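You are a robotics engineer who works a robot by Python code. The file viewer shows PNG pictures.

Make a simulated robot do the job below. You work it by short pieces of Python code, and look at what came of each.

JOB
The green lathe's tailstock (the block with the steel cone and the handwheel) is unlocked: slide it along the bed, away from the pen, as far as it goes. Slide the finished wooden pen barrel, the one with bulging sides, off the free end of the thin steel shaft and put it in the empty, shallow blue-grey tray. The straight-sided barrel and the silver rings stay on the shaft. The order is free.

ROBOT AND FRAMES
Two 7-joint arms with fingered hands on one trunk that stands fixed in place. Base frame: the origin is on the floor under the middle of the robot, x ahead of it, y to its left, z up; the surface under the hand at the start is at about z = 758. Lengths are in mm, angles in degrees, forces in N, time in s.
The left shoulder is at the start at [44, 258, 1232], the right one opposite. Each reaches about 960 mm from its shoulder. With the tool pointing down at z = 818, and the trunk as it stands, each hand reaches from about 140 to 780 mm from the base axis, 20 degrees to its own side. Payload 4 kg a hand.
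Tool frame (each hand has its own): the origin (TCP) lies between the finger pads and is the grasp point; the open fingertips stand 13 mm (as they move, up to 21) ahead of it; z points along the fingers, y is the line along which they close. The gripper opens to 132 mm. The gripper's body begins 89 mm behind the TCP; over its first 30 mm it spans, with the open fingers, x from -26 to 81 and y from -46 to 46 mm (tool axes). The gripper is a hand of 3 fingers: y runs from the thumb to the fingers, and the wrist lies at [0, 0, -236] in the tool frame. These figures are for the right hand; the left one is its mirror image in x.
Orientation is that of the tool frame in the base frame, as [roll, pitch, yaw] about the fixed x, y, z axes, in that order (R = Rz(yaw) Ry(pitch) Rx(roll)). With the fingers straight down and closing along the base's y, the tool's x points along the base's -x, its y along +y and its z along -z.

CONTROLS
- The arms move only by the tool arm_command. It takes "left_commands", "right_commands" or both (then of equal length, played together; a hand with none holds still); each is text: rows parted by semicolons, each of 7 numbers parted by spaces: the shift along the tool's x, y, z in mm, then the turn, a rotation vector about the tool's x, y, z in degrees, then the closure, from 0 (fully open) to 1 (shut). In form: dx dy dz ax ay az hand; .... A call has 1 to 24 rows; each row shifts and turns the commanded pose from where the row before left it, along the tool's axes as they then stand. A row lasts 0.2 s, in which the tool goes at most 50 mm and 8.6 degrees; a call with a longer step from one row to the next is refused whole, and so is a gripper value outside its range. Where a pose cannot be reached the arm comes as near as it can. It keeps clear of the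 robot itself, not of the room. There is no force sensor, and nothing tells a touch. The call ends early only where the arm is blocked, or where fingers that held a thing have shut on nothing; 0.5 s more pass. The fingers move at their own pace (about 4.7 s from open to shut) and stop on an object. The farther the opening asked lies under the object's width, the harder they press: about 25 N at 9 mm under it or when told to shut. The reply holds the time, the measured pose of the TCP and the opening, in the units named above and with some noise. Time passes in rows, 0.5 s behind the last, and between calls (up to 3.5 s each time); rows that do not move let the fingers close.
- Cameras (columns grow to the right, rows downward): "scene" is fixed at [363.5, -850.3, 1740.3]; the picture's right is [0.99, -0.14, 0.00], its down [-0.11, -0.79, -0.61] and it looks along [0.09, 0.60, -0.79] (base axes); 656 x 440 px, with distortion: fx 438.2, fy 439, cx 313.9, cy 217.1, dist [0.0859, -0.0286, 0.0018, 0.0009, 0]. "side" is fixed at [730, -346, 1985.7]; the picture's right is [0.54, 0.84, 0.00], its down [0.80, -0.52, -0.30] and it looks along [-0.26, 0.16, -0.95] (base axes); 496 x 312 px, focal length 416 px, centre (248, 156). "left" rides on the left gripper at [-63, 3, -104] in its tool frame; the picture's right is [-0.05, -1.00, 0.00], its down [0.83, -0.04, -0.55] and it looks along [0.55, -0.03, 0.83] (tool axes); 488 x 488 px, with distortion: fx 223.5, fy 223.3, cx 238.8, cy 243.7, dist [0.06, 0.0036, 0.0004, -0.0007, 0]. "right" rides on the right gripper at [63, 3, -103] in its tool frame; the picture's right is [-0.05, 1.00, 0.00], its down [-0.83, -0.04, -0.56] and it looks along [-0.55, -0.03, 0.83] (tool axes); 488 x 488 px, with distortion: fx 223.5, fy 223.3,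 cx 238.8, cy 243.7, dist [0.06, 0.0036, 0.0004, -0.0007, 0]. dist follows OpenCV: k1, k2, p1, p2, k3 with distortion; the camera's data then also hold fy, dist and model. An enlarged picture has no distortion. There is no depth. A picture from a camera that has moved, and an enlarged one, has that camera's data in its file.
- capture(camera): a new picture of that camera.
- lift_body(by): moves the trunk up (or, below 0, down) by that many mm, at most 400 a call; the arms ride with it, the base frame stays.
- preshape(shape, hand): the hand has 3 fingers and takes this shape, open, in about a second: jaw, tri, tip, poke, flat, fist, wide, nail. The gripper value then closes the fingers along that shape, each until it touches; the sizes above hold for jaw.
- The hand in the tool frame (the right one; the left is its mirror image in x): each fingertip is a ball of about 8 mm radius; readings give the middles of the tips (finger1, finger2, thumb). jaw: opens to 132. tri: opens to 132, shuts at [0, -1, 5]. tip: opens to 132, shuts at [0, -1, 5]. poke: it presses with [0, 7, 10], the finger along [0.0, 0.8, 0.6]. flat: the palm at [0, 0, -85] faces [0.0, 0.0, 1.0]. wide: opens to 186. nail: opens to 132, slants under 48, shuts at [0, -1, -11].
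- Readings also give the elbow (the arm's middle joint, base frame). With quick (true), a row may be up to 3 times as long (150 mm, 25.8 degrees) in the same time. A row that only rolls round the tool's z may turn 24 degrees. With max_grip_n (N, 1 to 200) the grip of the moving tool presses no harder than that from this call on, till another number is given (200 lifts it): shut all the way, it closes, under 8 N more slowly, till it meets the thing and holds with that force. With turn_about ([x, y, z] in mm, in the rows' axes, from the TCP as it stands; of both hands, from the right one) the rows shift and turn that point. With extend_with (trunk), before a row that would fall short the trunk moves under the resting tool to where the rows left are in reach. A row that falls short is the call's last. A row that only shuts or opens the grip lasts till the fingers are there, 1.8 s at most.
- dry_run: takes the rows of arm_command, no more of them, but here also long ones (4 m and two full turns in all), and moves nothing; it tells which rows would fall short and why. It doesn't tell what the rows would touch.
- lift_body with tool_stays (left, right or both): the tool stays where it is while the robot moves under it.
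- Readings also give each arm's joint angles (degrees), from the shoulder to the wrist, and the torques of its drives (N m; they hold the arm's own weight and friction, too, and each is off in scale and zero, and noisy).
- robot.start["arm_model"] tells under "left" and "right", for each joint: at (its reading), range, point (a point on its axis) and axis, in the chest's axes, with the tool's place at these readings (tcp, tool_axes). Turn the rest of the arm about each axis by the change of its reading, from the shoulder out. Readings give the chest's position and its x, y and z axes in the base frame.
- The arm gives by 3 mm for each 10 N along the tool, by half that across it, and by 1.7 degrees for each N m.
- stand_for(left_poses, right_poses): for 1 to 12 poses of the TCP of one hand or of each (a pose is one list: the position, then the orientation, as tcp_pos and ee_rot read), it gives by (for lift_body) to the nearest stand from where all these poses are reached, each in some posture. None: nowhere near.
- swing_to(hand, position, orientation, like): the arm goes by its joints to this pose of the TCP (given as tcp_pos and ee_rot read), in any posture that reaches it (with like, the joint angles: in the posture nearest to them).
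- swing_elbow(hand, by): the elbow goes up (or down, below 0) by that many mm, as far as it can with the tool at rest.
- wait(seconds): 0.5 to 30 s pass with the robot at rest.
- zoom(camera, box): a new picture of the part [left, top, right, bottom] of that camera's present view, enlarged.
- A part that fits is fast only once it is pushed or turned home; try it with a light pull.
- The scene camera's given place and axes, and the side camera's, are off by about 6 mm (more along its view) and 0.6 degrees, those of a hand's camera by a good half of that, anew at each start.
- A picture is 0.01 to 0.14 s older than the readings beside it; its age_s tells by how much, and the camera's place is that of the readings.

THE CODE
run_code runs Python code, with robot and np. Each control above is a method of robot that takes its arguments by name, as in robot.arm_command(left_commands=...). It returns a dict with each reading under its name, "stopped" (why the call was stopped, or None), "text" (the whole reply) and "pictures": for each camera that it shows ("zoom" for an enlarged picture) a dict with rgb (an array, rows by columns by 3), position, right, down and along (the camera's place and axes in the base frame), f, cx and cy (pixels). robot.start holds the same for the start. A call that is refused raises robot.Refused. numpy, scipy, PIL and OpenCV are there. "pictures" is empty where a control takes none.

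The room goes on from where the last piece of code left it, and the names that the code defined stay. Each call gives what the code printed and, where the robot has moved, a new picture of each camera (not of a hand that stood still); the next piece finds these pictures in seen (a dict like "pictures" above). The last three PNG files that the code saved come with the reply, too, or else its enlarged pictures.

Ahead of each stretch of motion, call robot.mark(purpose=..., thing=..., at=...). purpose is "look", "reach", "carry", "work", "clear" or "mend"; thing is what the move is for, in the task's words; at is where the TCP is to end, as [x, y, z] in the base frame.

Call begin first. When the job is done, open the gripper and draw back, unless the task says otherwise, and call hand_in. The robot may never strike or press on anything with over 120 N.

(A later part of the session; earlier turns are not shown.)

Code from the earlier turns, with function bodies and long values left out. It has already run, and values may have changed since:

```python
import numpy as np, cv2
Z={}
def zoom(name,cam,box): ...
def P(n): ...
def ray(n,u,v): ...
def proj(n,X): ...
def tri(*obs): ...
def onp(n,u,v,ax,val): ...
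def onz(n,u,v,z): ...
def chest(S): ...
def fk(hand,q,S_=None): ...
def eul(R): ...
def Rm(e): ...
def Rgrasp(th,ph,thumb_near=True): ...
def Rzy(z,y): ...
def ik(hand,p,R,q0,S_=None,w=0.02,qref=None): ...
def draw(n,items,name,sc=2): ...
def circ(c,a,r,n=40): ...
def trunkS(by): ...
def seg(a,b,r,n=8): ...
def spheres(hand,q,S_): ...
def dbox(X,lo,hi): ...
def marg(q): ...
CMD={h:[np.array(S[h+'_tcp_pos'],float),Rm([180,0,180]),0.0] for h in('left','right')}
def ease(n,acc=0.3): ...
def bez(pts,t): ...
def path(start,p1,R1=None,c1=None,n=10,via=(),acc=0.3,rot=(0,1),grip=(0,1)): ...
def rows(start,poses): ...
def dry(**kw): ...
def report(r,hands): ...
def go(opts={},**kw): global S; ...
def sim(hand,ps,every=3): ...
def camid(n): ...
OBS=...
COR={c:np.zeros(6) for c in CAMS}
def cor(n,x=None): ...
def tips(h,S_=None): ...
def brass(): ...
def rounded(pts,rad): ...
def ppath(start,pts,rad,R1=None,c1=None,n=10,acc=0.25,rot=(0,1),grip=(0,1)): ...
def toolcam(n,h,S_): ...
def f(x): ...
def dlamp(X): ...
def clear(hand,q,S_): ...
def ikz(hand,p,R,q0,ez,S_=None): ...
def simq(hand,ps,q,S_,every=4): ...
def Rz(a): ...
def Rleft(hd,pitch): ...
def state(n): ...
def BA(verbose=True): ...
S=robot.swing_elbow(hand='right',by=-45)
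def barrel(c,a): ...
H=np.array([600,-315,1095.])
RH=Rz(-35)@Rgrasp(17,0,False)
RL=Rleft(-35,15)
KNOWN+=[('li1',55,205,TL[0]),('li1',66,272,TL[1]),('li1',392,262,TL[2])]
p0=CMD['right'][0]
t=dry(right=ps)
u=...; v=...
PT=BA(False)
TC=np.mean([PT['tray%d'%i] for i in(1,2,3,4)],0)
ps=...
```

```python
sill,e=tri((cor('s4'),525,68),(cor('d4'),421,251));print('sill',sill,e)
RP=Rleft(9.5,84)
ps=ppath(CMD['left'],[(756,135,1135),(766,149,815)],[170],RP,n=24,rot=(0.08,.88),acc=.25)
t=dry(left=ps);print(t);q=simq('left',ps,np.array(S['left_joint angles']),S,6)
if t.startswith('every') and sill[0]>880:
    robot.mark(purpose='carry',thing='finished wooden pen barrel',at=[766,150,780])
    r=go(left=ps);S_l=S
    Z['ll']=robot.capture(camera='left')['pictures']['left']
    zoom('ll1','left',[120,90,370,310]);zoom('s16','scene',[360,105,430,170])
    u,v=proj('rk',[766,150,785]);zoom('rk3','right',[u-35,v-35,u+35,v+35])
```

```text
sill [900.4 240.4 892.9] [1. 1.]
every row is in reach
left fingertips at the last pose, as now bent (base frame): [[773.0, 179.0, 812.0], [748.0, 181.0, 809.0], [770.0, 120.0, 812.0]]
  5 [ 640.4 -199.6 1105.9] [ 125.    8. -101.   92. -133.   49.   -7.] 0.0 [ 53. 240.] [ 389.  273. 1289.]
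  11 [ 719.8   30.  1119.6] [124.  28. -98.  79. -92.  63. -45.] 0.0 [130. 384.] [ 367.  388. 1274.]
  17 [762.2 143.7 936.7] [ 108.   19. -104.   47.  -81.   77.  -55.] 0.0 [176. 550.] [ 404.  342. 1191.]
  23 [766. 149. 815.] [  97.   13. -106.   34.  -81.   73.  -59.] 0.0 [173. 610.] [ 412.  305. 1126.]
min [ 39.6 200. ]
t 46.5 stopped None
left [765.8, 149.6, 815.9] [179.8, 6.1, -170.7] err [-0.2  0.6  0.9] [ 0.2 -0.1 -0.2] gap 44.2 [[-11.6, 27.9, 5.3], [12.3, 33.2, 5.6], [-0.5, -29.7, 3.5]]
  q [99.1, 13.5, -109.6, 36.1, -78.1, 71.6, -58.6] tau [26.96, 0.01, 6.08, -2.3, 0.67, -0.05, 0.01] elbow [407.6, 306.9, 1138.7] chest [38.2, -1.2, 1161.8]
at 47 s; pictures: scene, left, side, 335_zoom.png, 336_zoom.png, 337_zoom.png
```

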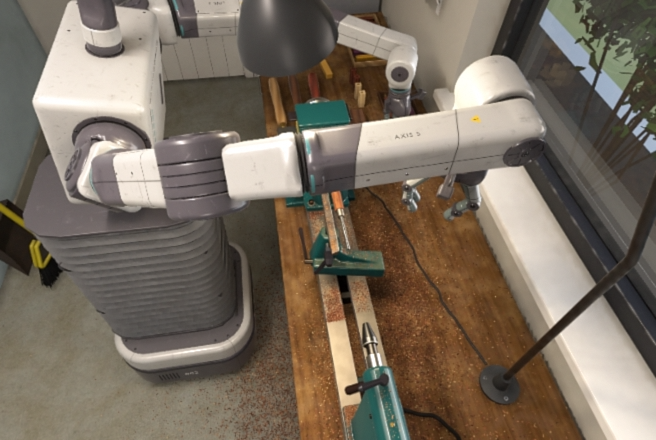

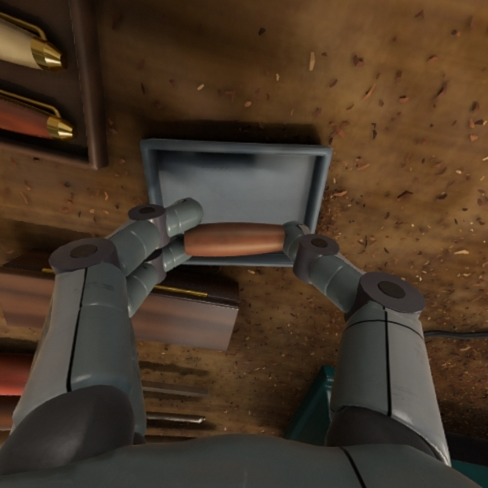

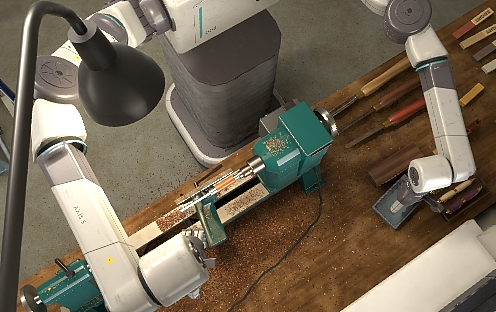

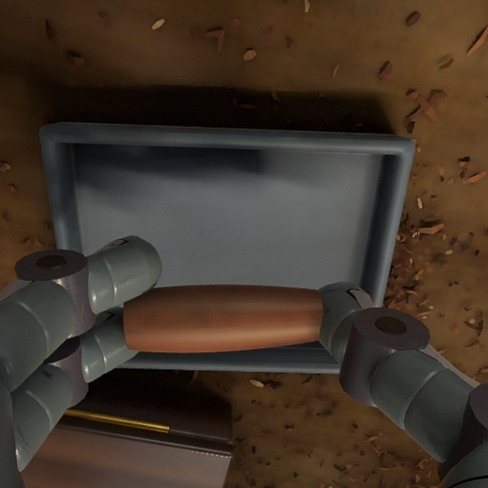

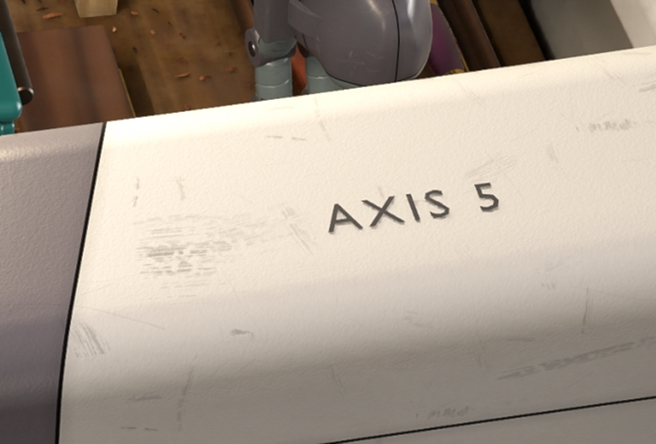

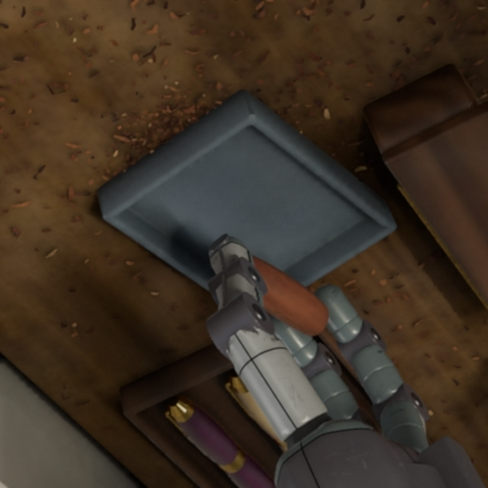

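```python
OBS['tray2']+=[('ll1',43,128)];OBS['tray3']+=[('ll1',413,141)]
OBS['floor3']=[('rk3',141,207),('ll1',382,155)]
OBS['floor2']+=[('ll1',73,146)]
OBS['pentip']=[('s4',346,198),('d4',302,172),('ll',72,131),('rk2',305,378)]
TL=tips('left');KNOWN+=[('rk3',335,303,TL[1]),('rk3',231,260,TL[2])]
PT=BA(False);print({c:np.round(v,2).tolist() for c,v in COR.items()})
for k in('tray1','tray2','tray3','tray4','floor1','floor2','floor3','lampbase','pentip'):print(k,PT[k])
TC=np.mean([PT['tray%d'%i] for i in(1,2,3,4)],0);print(TC)
# bench chips seen by two cameras
print('chip',tri((cor('ll1'),258,383),(cor('rk3'),327,113)))
print('tray foot',onp(cor('rk3'),243,89,1,PT['tray4'][1]))
def quad(z,ins):
    Q=np.array([PT['tray%d'%i] for i in(1,2,3,4,1)]);u=Rz(9.5)[:,0];v=Rz(9.5)[:,1]
    Q=Q-ins*(np.outer(np.sign((Q-TC)@u),u)+np.outer(np.sign((Q-TC)@v),v));Q[:,2]=z;return Q
for n in('ll1','rk2'): draw(cor(n),[(quad(TC[2],0),(255,0,0)),(quad(TC[2]-11,5),(0,255,0))],n+'.png',2)
```

```text
{'scene': [-0.86, -0.97, 1.84, 0.27, 0.16, 0.14], 'side': [-0.88, 1.13, 1.18, 0.02, -0.07, -0.13], 'right': [-3.02, 1.06, -2.59, 0.04, -0.29, -0.1], 'left': [0.99, -2.16, -0.7, 0.07, -0.03, 0.01]}
tray1 [714.  201.3 771.6]
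tray2 [798.3 216.7 772.1]
tray3 [819.6 101.6 771.8]
tray4 [733.6  83.2 774. ]
floor1 [722.1 195.  766.4]
floor2 [793.6 210.2 762.1]
floor3 [812.9 108.7 768.4]
lampbase [ 799.5 -603.9  763.8]
pentip [793.4 256.3 772.5]
[766.4 150.7 772.4]
chip (array([708.2, 125.1, 758.4]), array([1.3, 1.3]))
tray foot [731.2  83.2 761.4]
at 47 s; pictures: ll1.png, rk2.png
```

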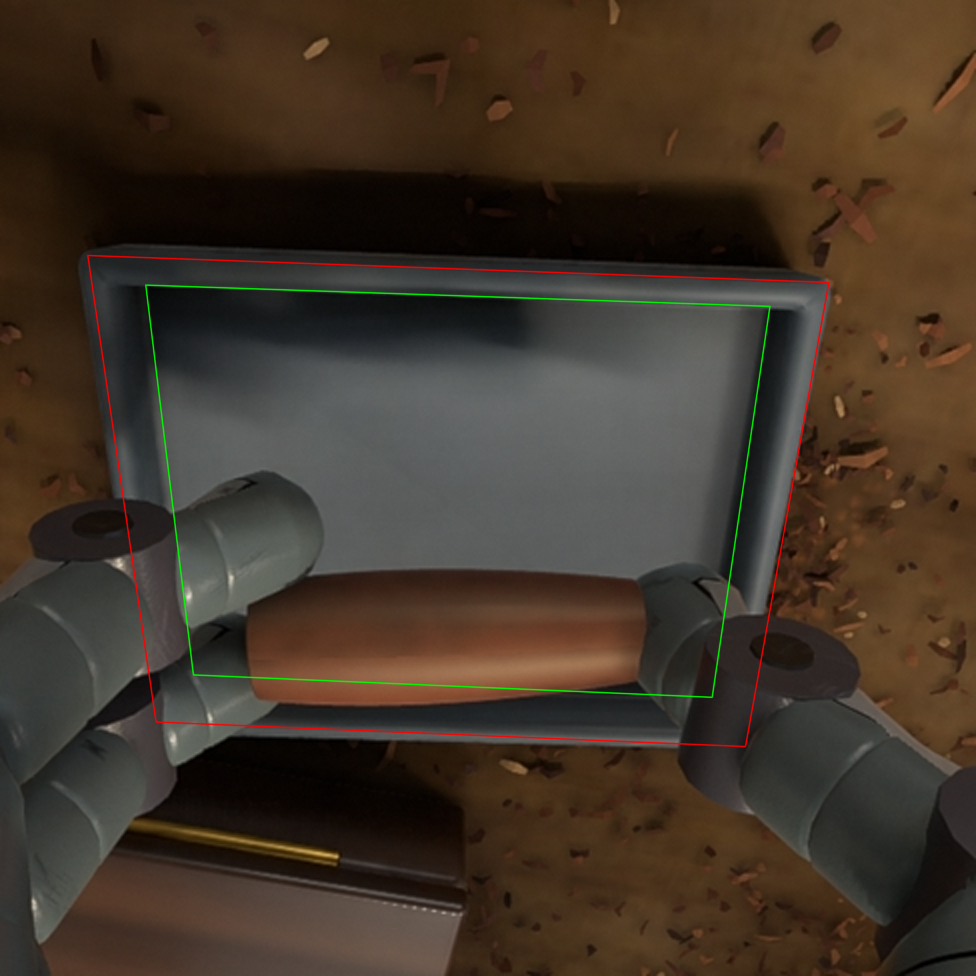

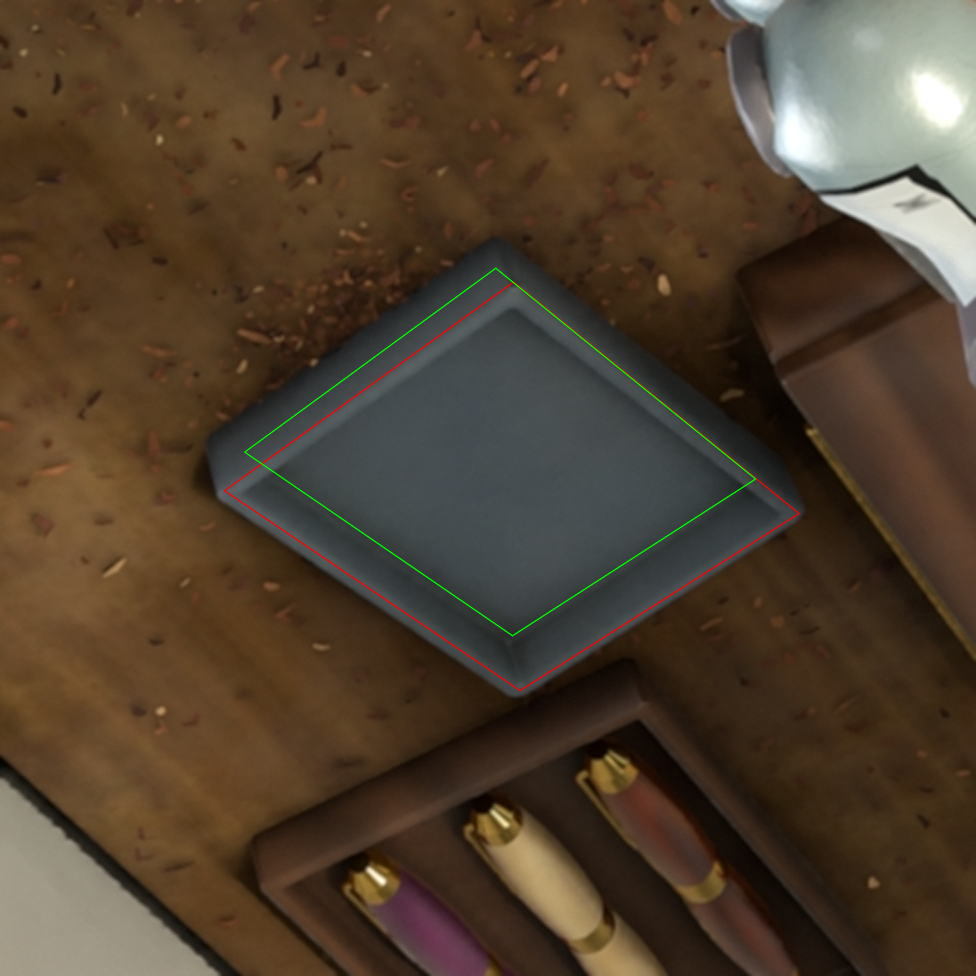

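```python
ps=path(CMD['left'],[768,149.5,778],RP,n=7,acc=.4)
r=go(left=ps)
zoom('lm1','left',[100,110,390,340])
if not r['stopped']:
    robot.mark(purpose='clear',thing='finished wooden pen barrel',at=[768,150,779])
    r=go(left=[[CMD['left'][0],RP,0.51]])
    zoom('lm2','left',[100,110,390,340])
    u,v=proj('rk',[766,150,785]);zoom('rk4','right',[u-35,v-35,u+35,v+35])
```

```text
t 48.2 stopped None
left [767.7, 150.6, 778.8] [179.8, 6.1, -170.7] err [-0.3  1.1  0.8] [ 0.2 -0.1 -0.2] gap 44.2 [[-11.6, 27.9, 5.3], [12.3, 33.2, 5.6], [-0.5, -29.7, 3.5]]
  q [95.3, 11.6, -109.6, 31.9, -78.3, 69.2, -60.4] tau [27.33, -1.09, 5.34, -2.56, 0.54, -0.19, 0.01] elbow [406.1, 299.9, 1113.1] chest [38.2, -1.2, 1161.8]
t 50.1 stopped None
left [765.8, 149.5, 780.3] [179.8, 6.1, -170.7] err [-2.2  0.   2.3] [ 0.2 -0.1 -0.2] gap 64.8 [[-11.8, 39.8, 5.4], [11.9, 40.6, 5.9], [0.1, -41.0, 3.8]]
  q [95.4, 11.8, -109.7, 32.3, -78.4, 69.1, -60.1] tau [27.56, -0.14, 5.13, -2.37, 0.58, -0.07, 0.02] elbow [406.1, 299.9, 1113.1] chest [38.1, -1.2, 1161.8]
at 50 s; pictures: scene, left, side, 340_zoom.png, 342_zoom.png, 343_zoom.png
```

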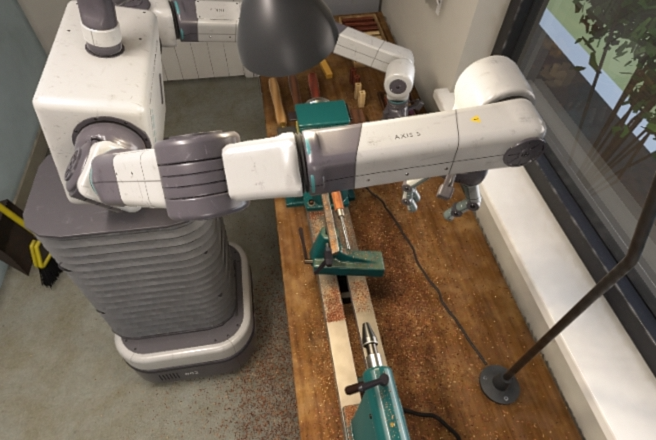

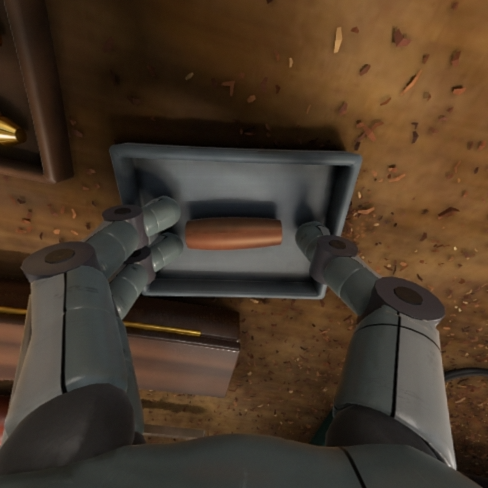

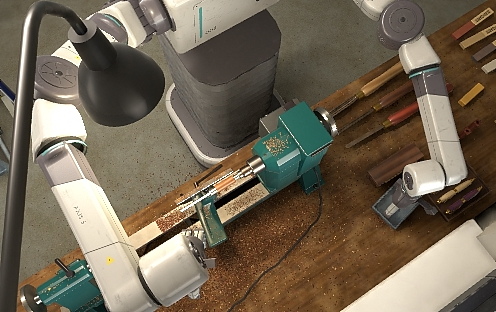

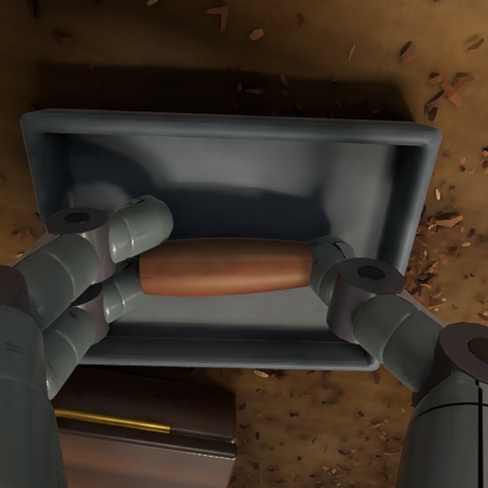

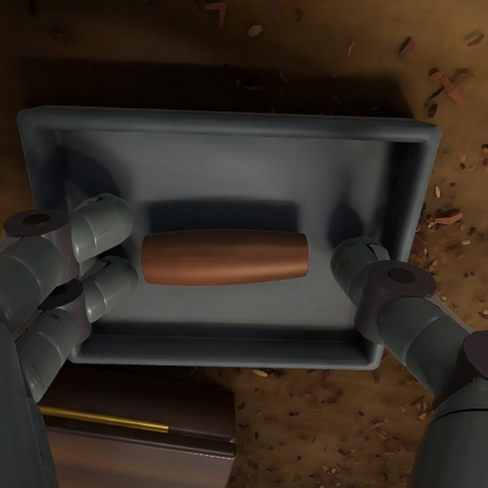

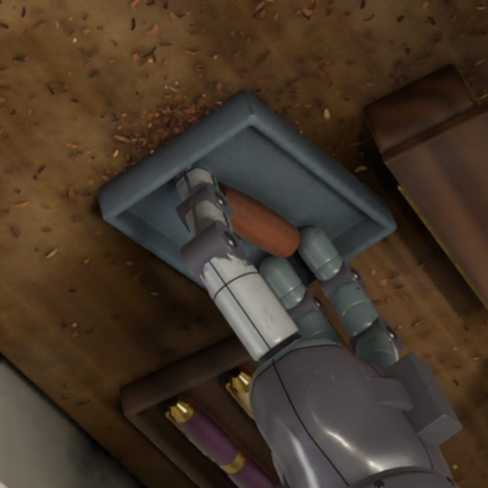

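```python
robot.mark(purpose='clear',thing='blue-grey tray',at=[745,165,960])
pl=path(CMD['left'],[745,165,960],RP,0.0,n=12,via=[CMD['left'][0]+[-3,0,100]],acc=.35,grip=(.2,1))
pr=[[CMD['right'][0],CMD['right'][1],c] for c in np.linspace(0.66,0,13)[1:]]
t=dry(left=pl);print(t)
r=go(left=pl,right=pr)
zoom('ln1','left',[160,70,320,230])
zoom('d19','side',[10,215,140,312]);zoom('s17','scene',[300,180,420,440])
```

```text
every row is in reach
left fingertips at the last pose, as now bent (base frame): [[750.0, 207.0, 957.0], [726.0, 204.0, 954.0], [751.0, 125.0, 957.0]]
t 53.0 stopped None
left [743.3, 164.7, 961.0] [179.8, 6.1, -170.7] err [-1.7 -0.3  1. ] [ 0.2 -0.1 -0.2] gap 125.7 [[-10.9, 74.5, 4.7], [11.0, 74.9, 4.2], [-0.3, -73.5, 4.8]]
  q [112.8, 21.6, -108.2, 50.0, -76.4, 81.9, -54.1] tau [25.76, -1.3, 7.6, -3.09, 0.65, -0.08, 0.02] elbow [391.7, 357.4, 1215.8] chest [38.0, -1.0, 1162.2]
right [633.8, -402.1, 1147.3] [174.1, 0.1, -120.0] err [-1.2  2.9  1.3] [ 0.  -0.1 -0. ] gap 126.4 [[12.5, 73.9, 4.9], [-11.8, 73.4, 5.1], [-0.5, -72.1, 5.2]]
  q [-31.6, 141.5, 32.6, 56.2, -45.7, 98.1, 30.5] tau [21.19, 6.76, 8.68, -3.77, 0.62, 0.23, 0.23] elbow [275.6, -458.0, 1340.6] chest [38.0, -1.0, 1162.2]
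at 53 s; pictures: scene, right, left, side, 347_zoom.png, 348_zoom.png, 349_zoom.png
```

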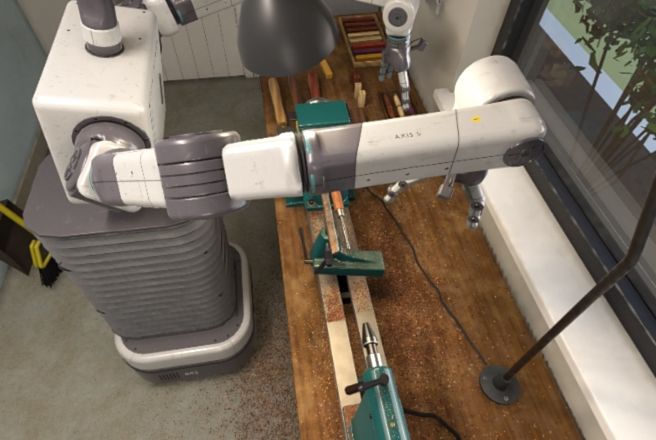

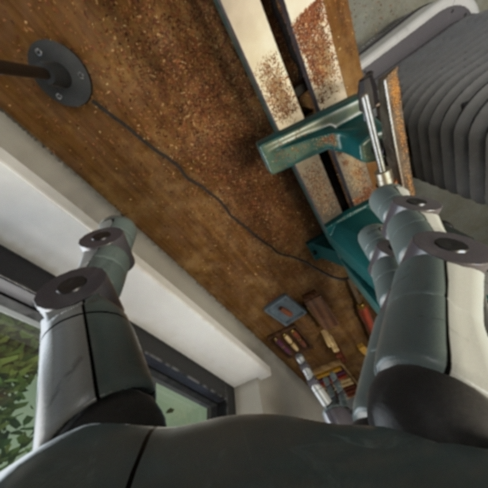

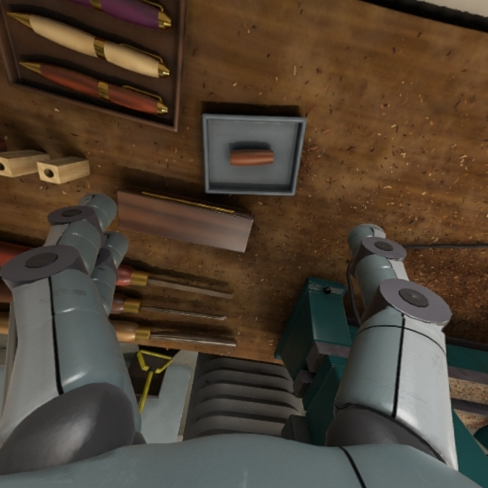

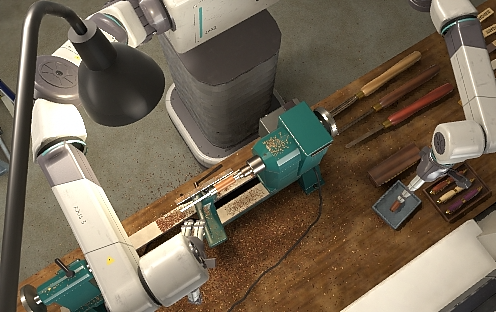

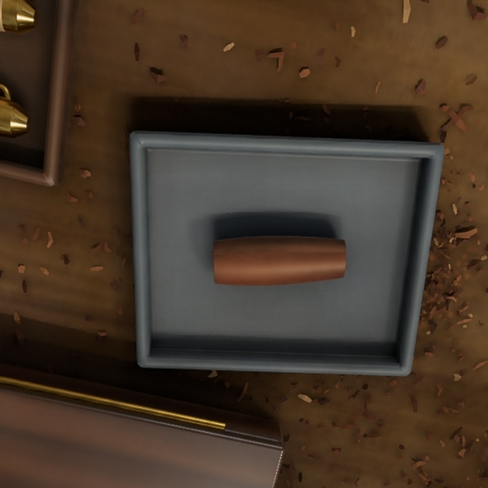

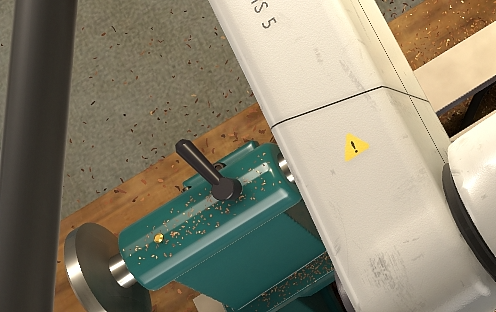

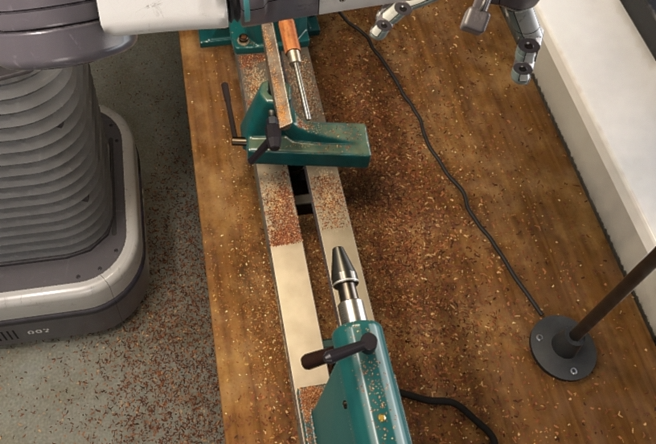

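```python
print('oiler: start',onz(cor('d3'),247,134,1045),'at stop',onz(cor('d13'),144,218,1045),'now',onz(cor('d19'),159,238,1045))
zoom('d20','side',[185,155,265,210])
```

```text
oiler: start [ 498.2 -537.6 1045. ] at stop [ 498.7 -707.4 1045. ] now [ 499.2 -707.4 1045. ]
at 53 s; pictures: 351_zoom.png
```

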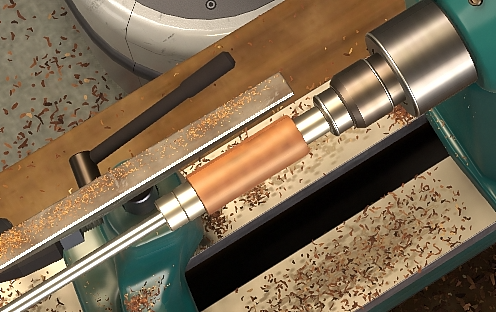

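Request:
hand_in()

```text
Handed in.
```

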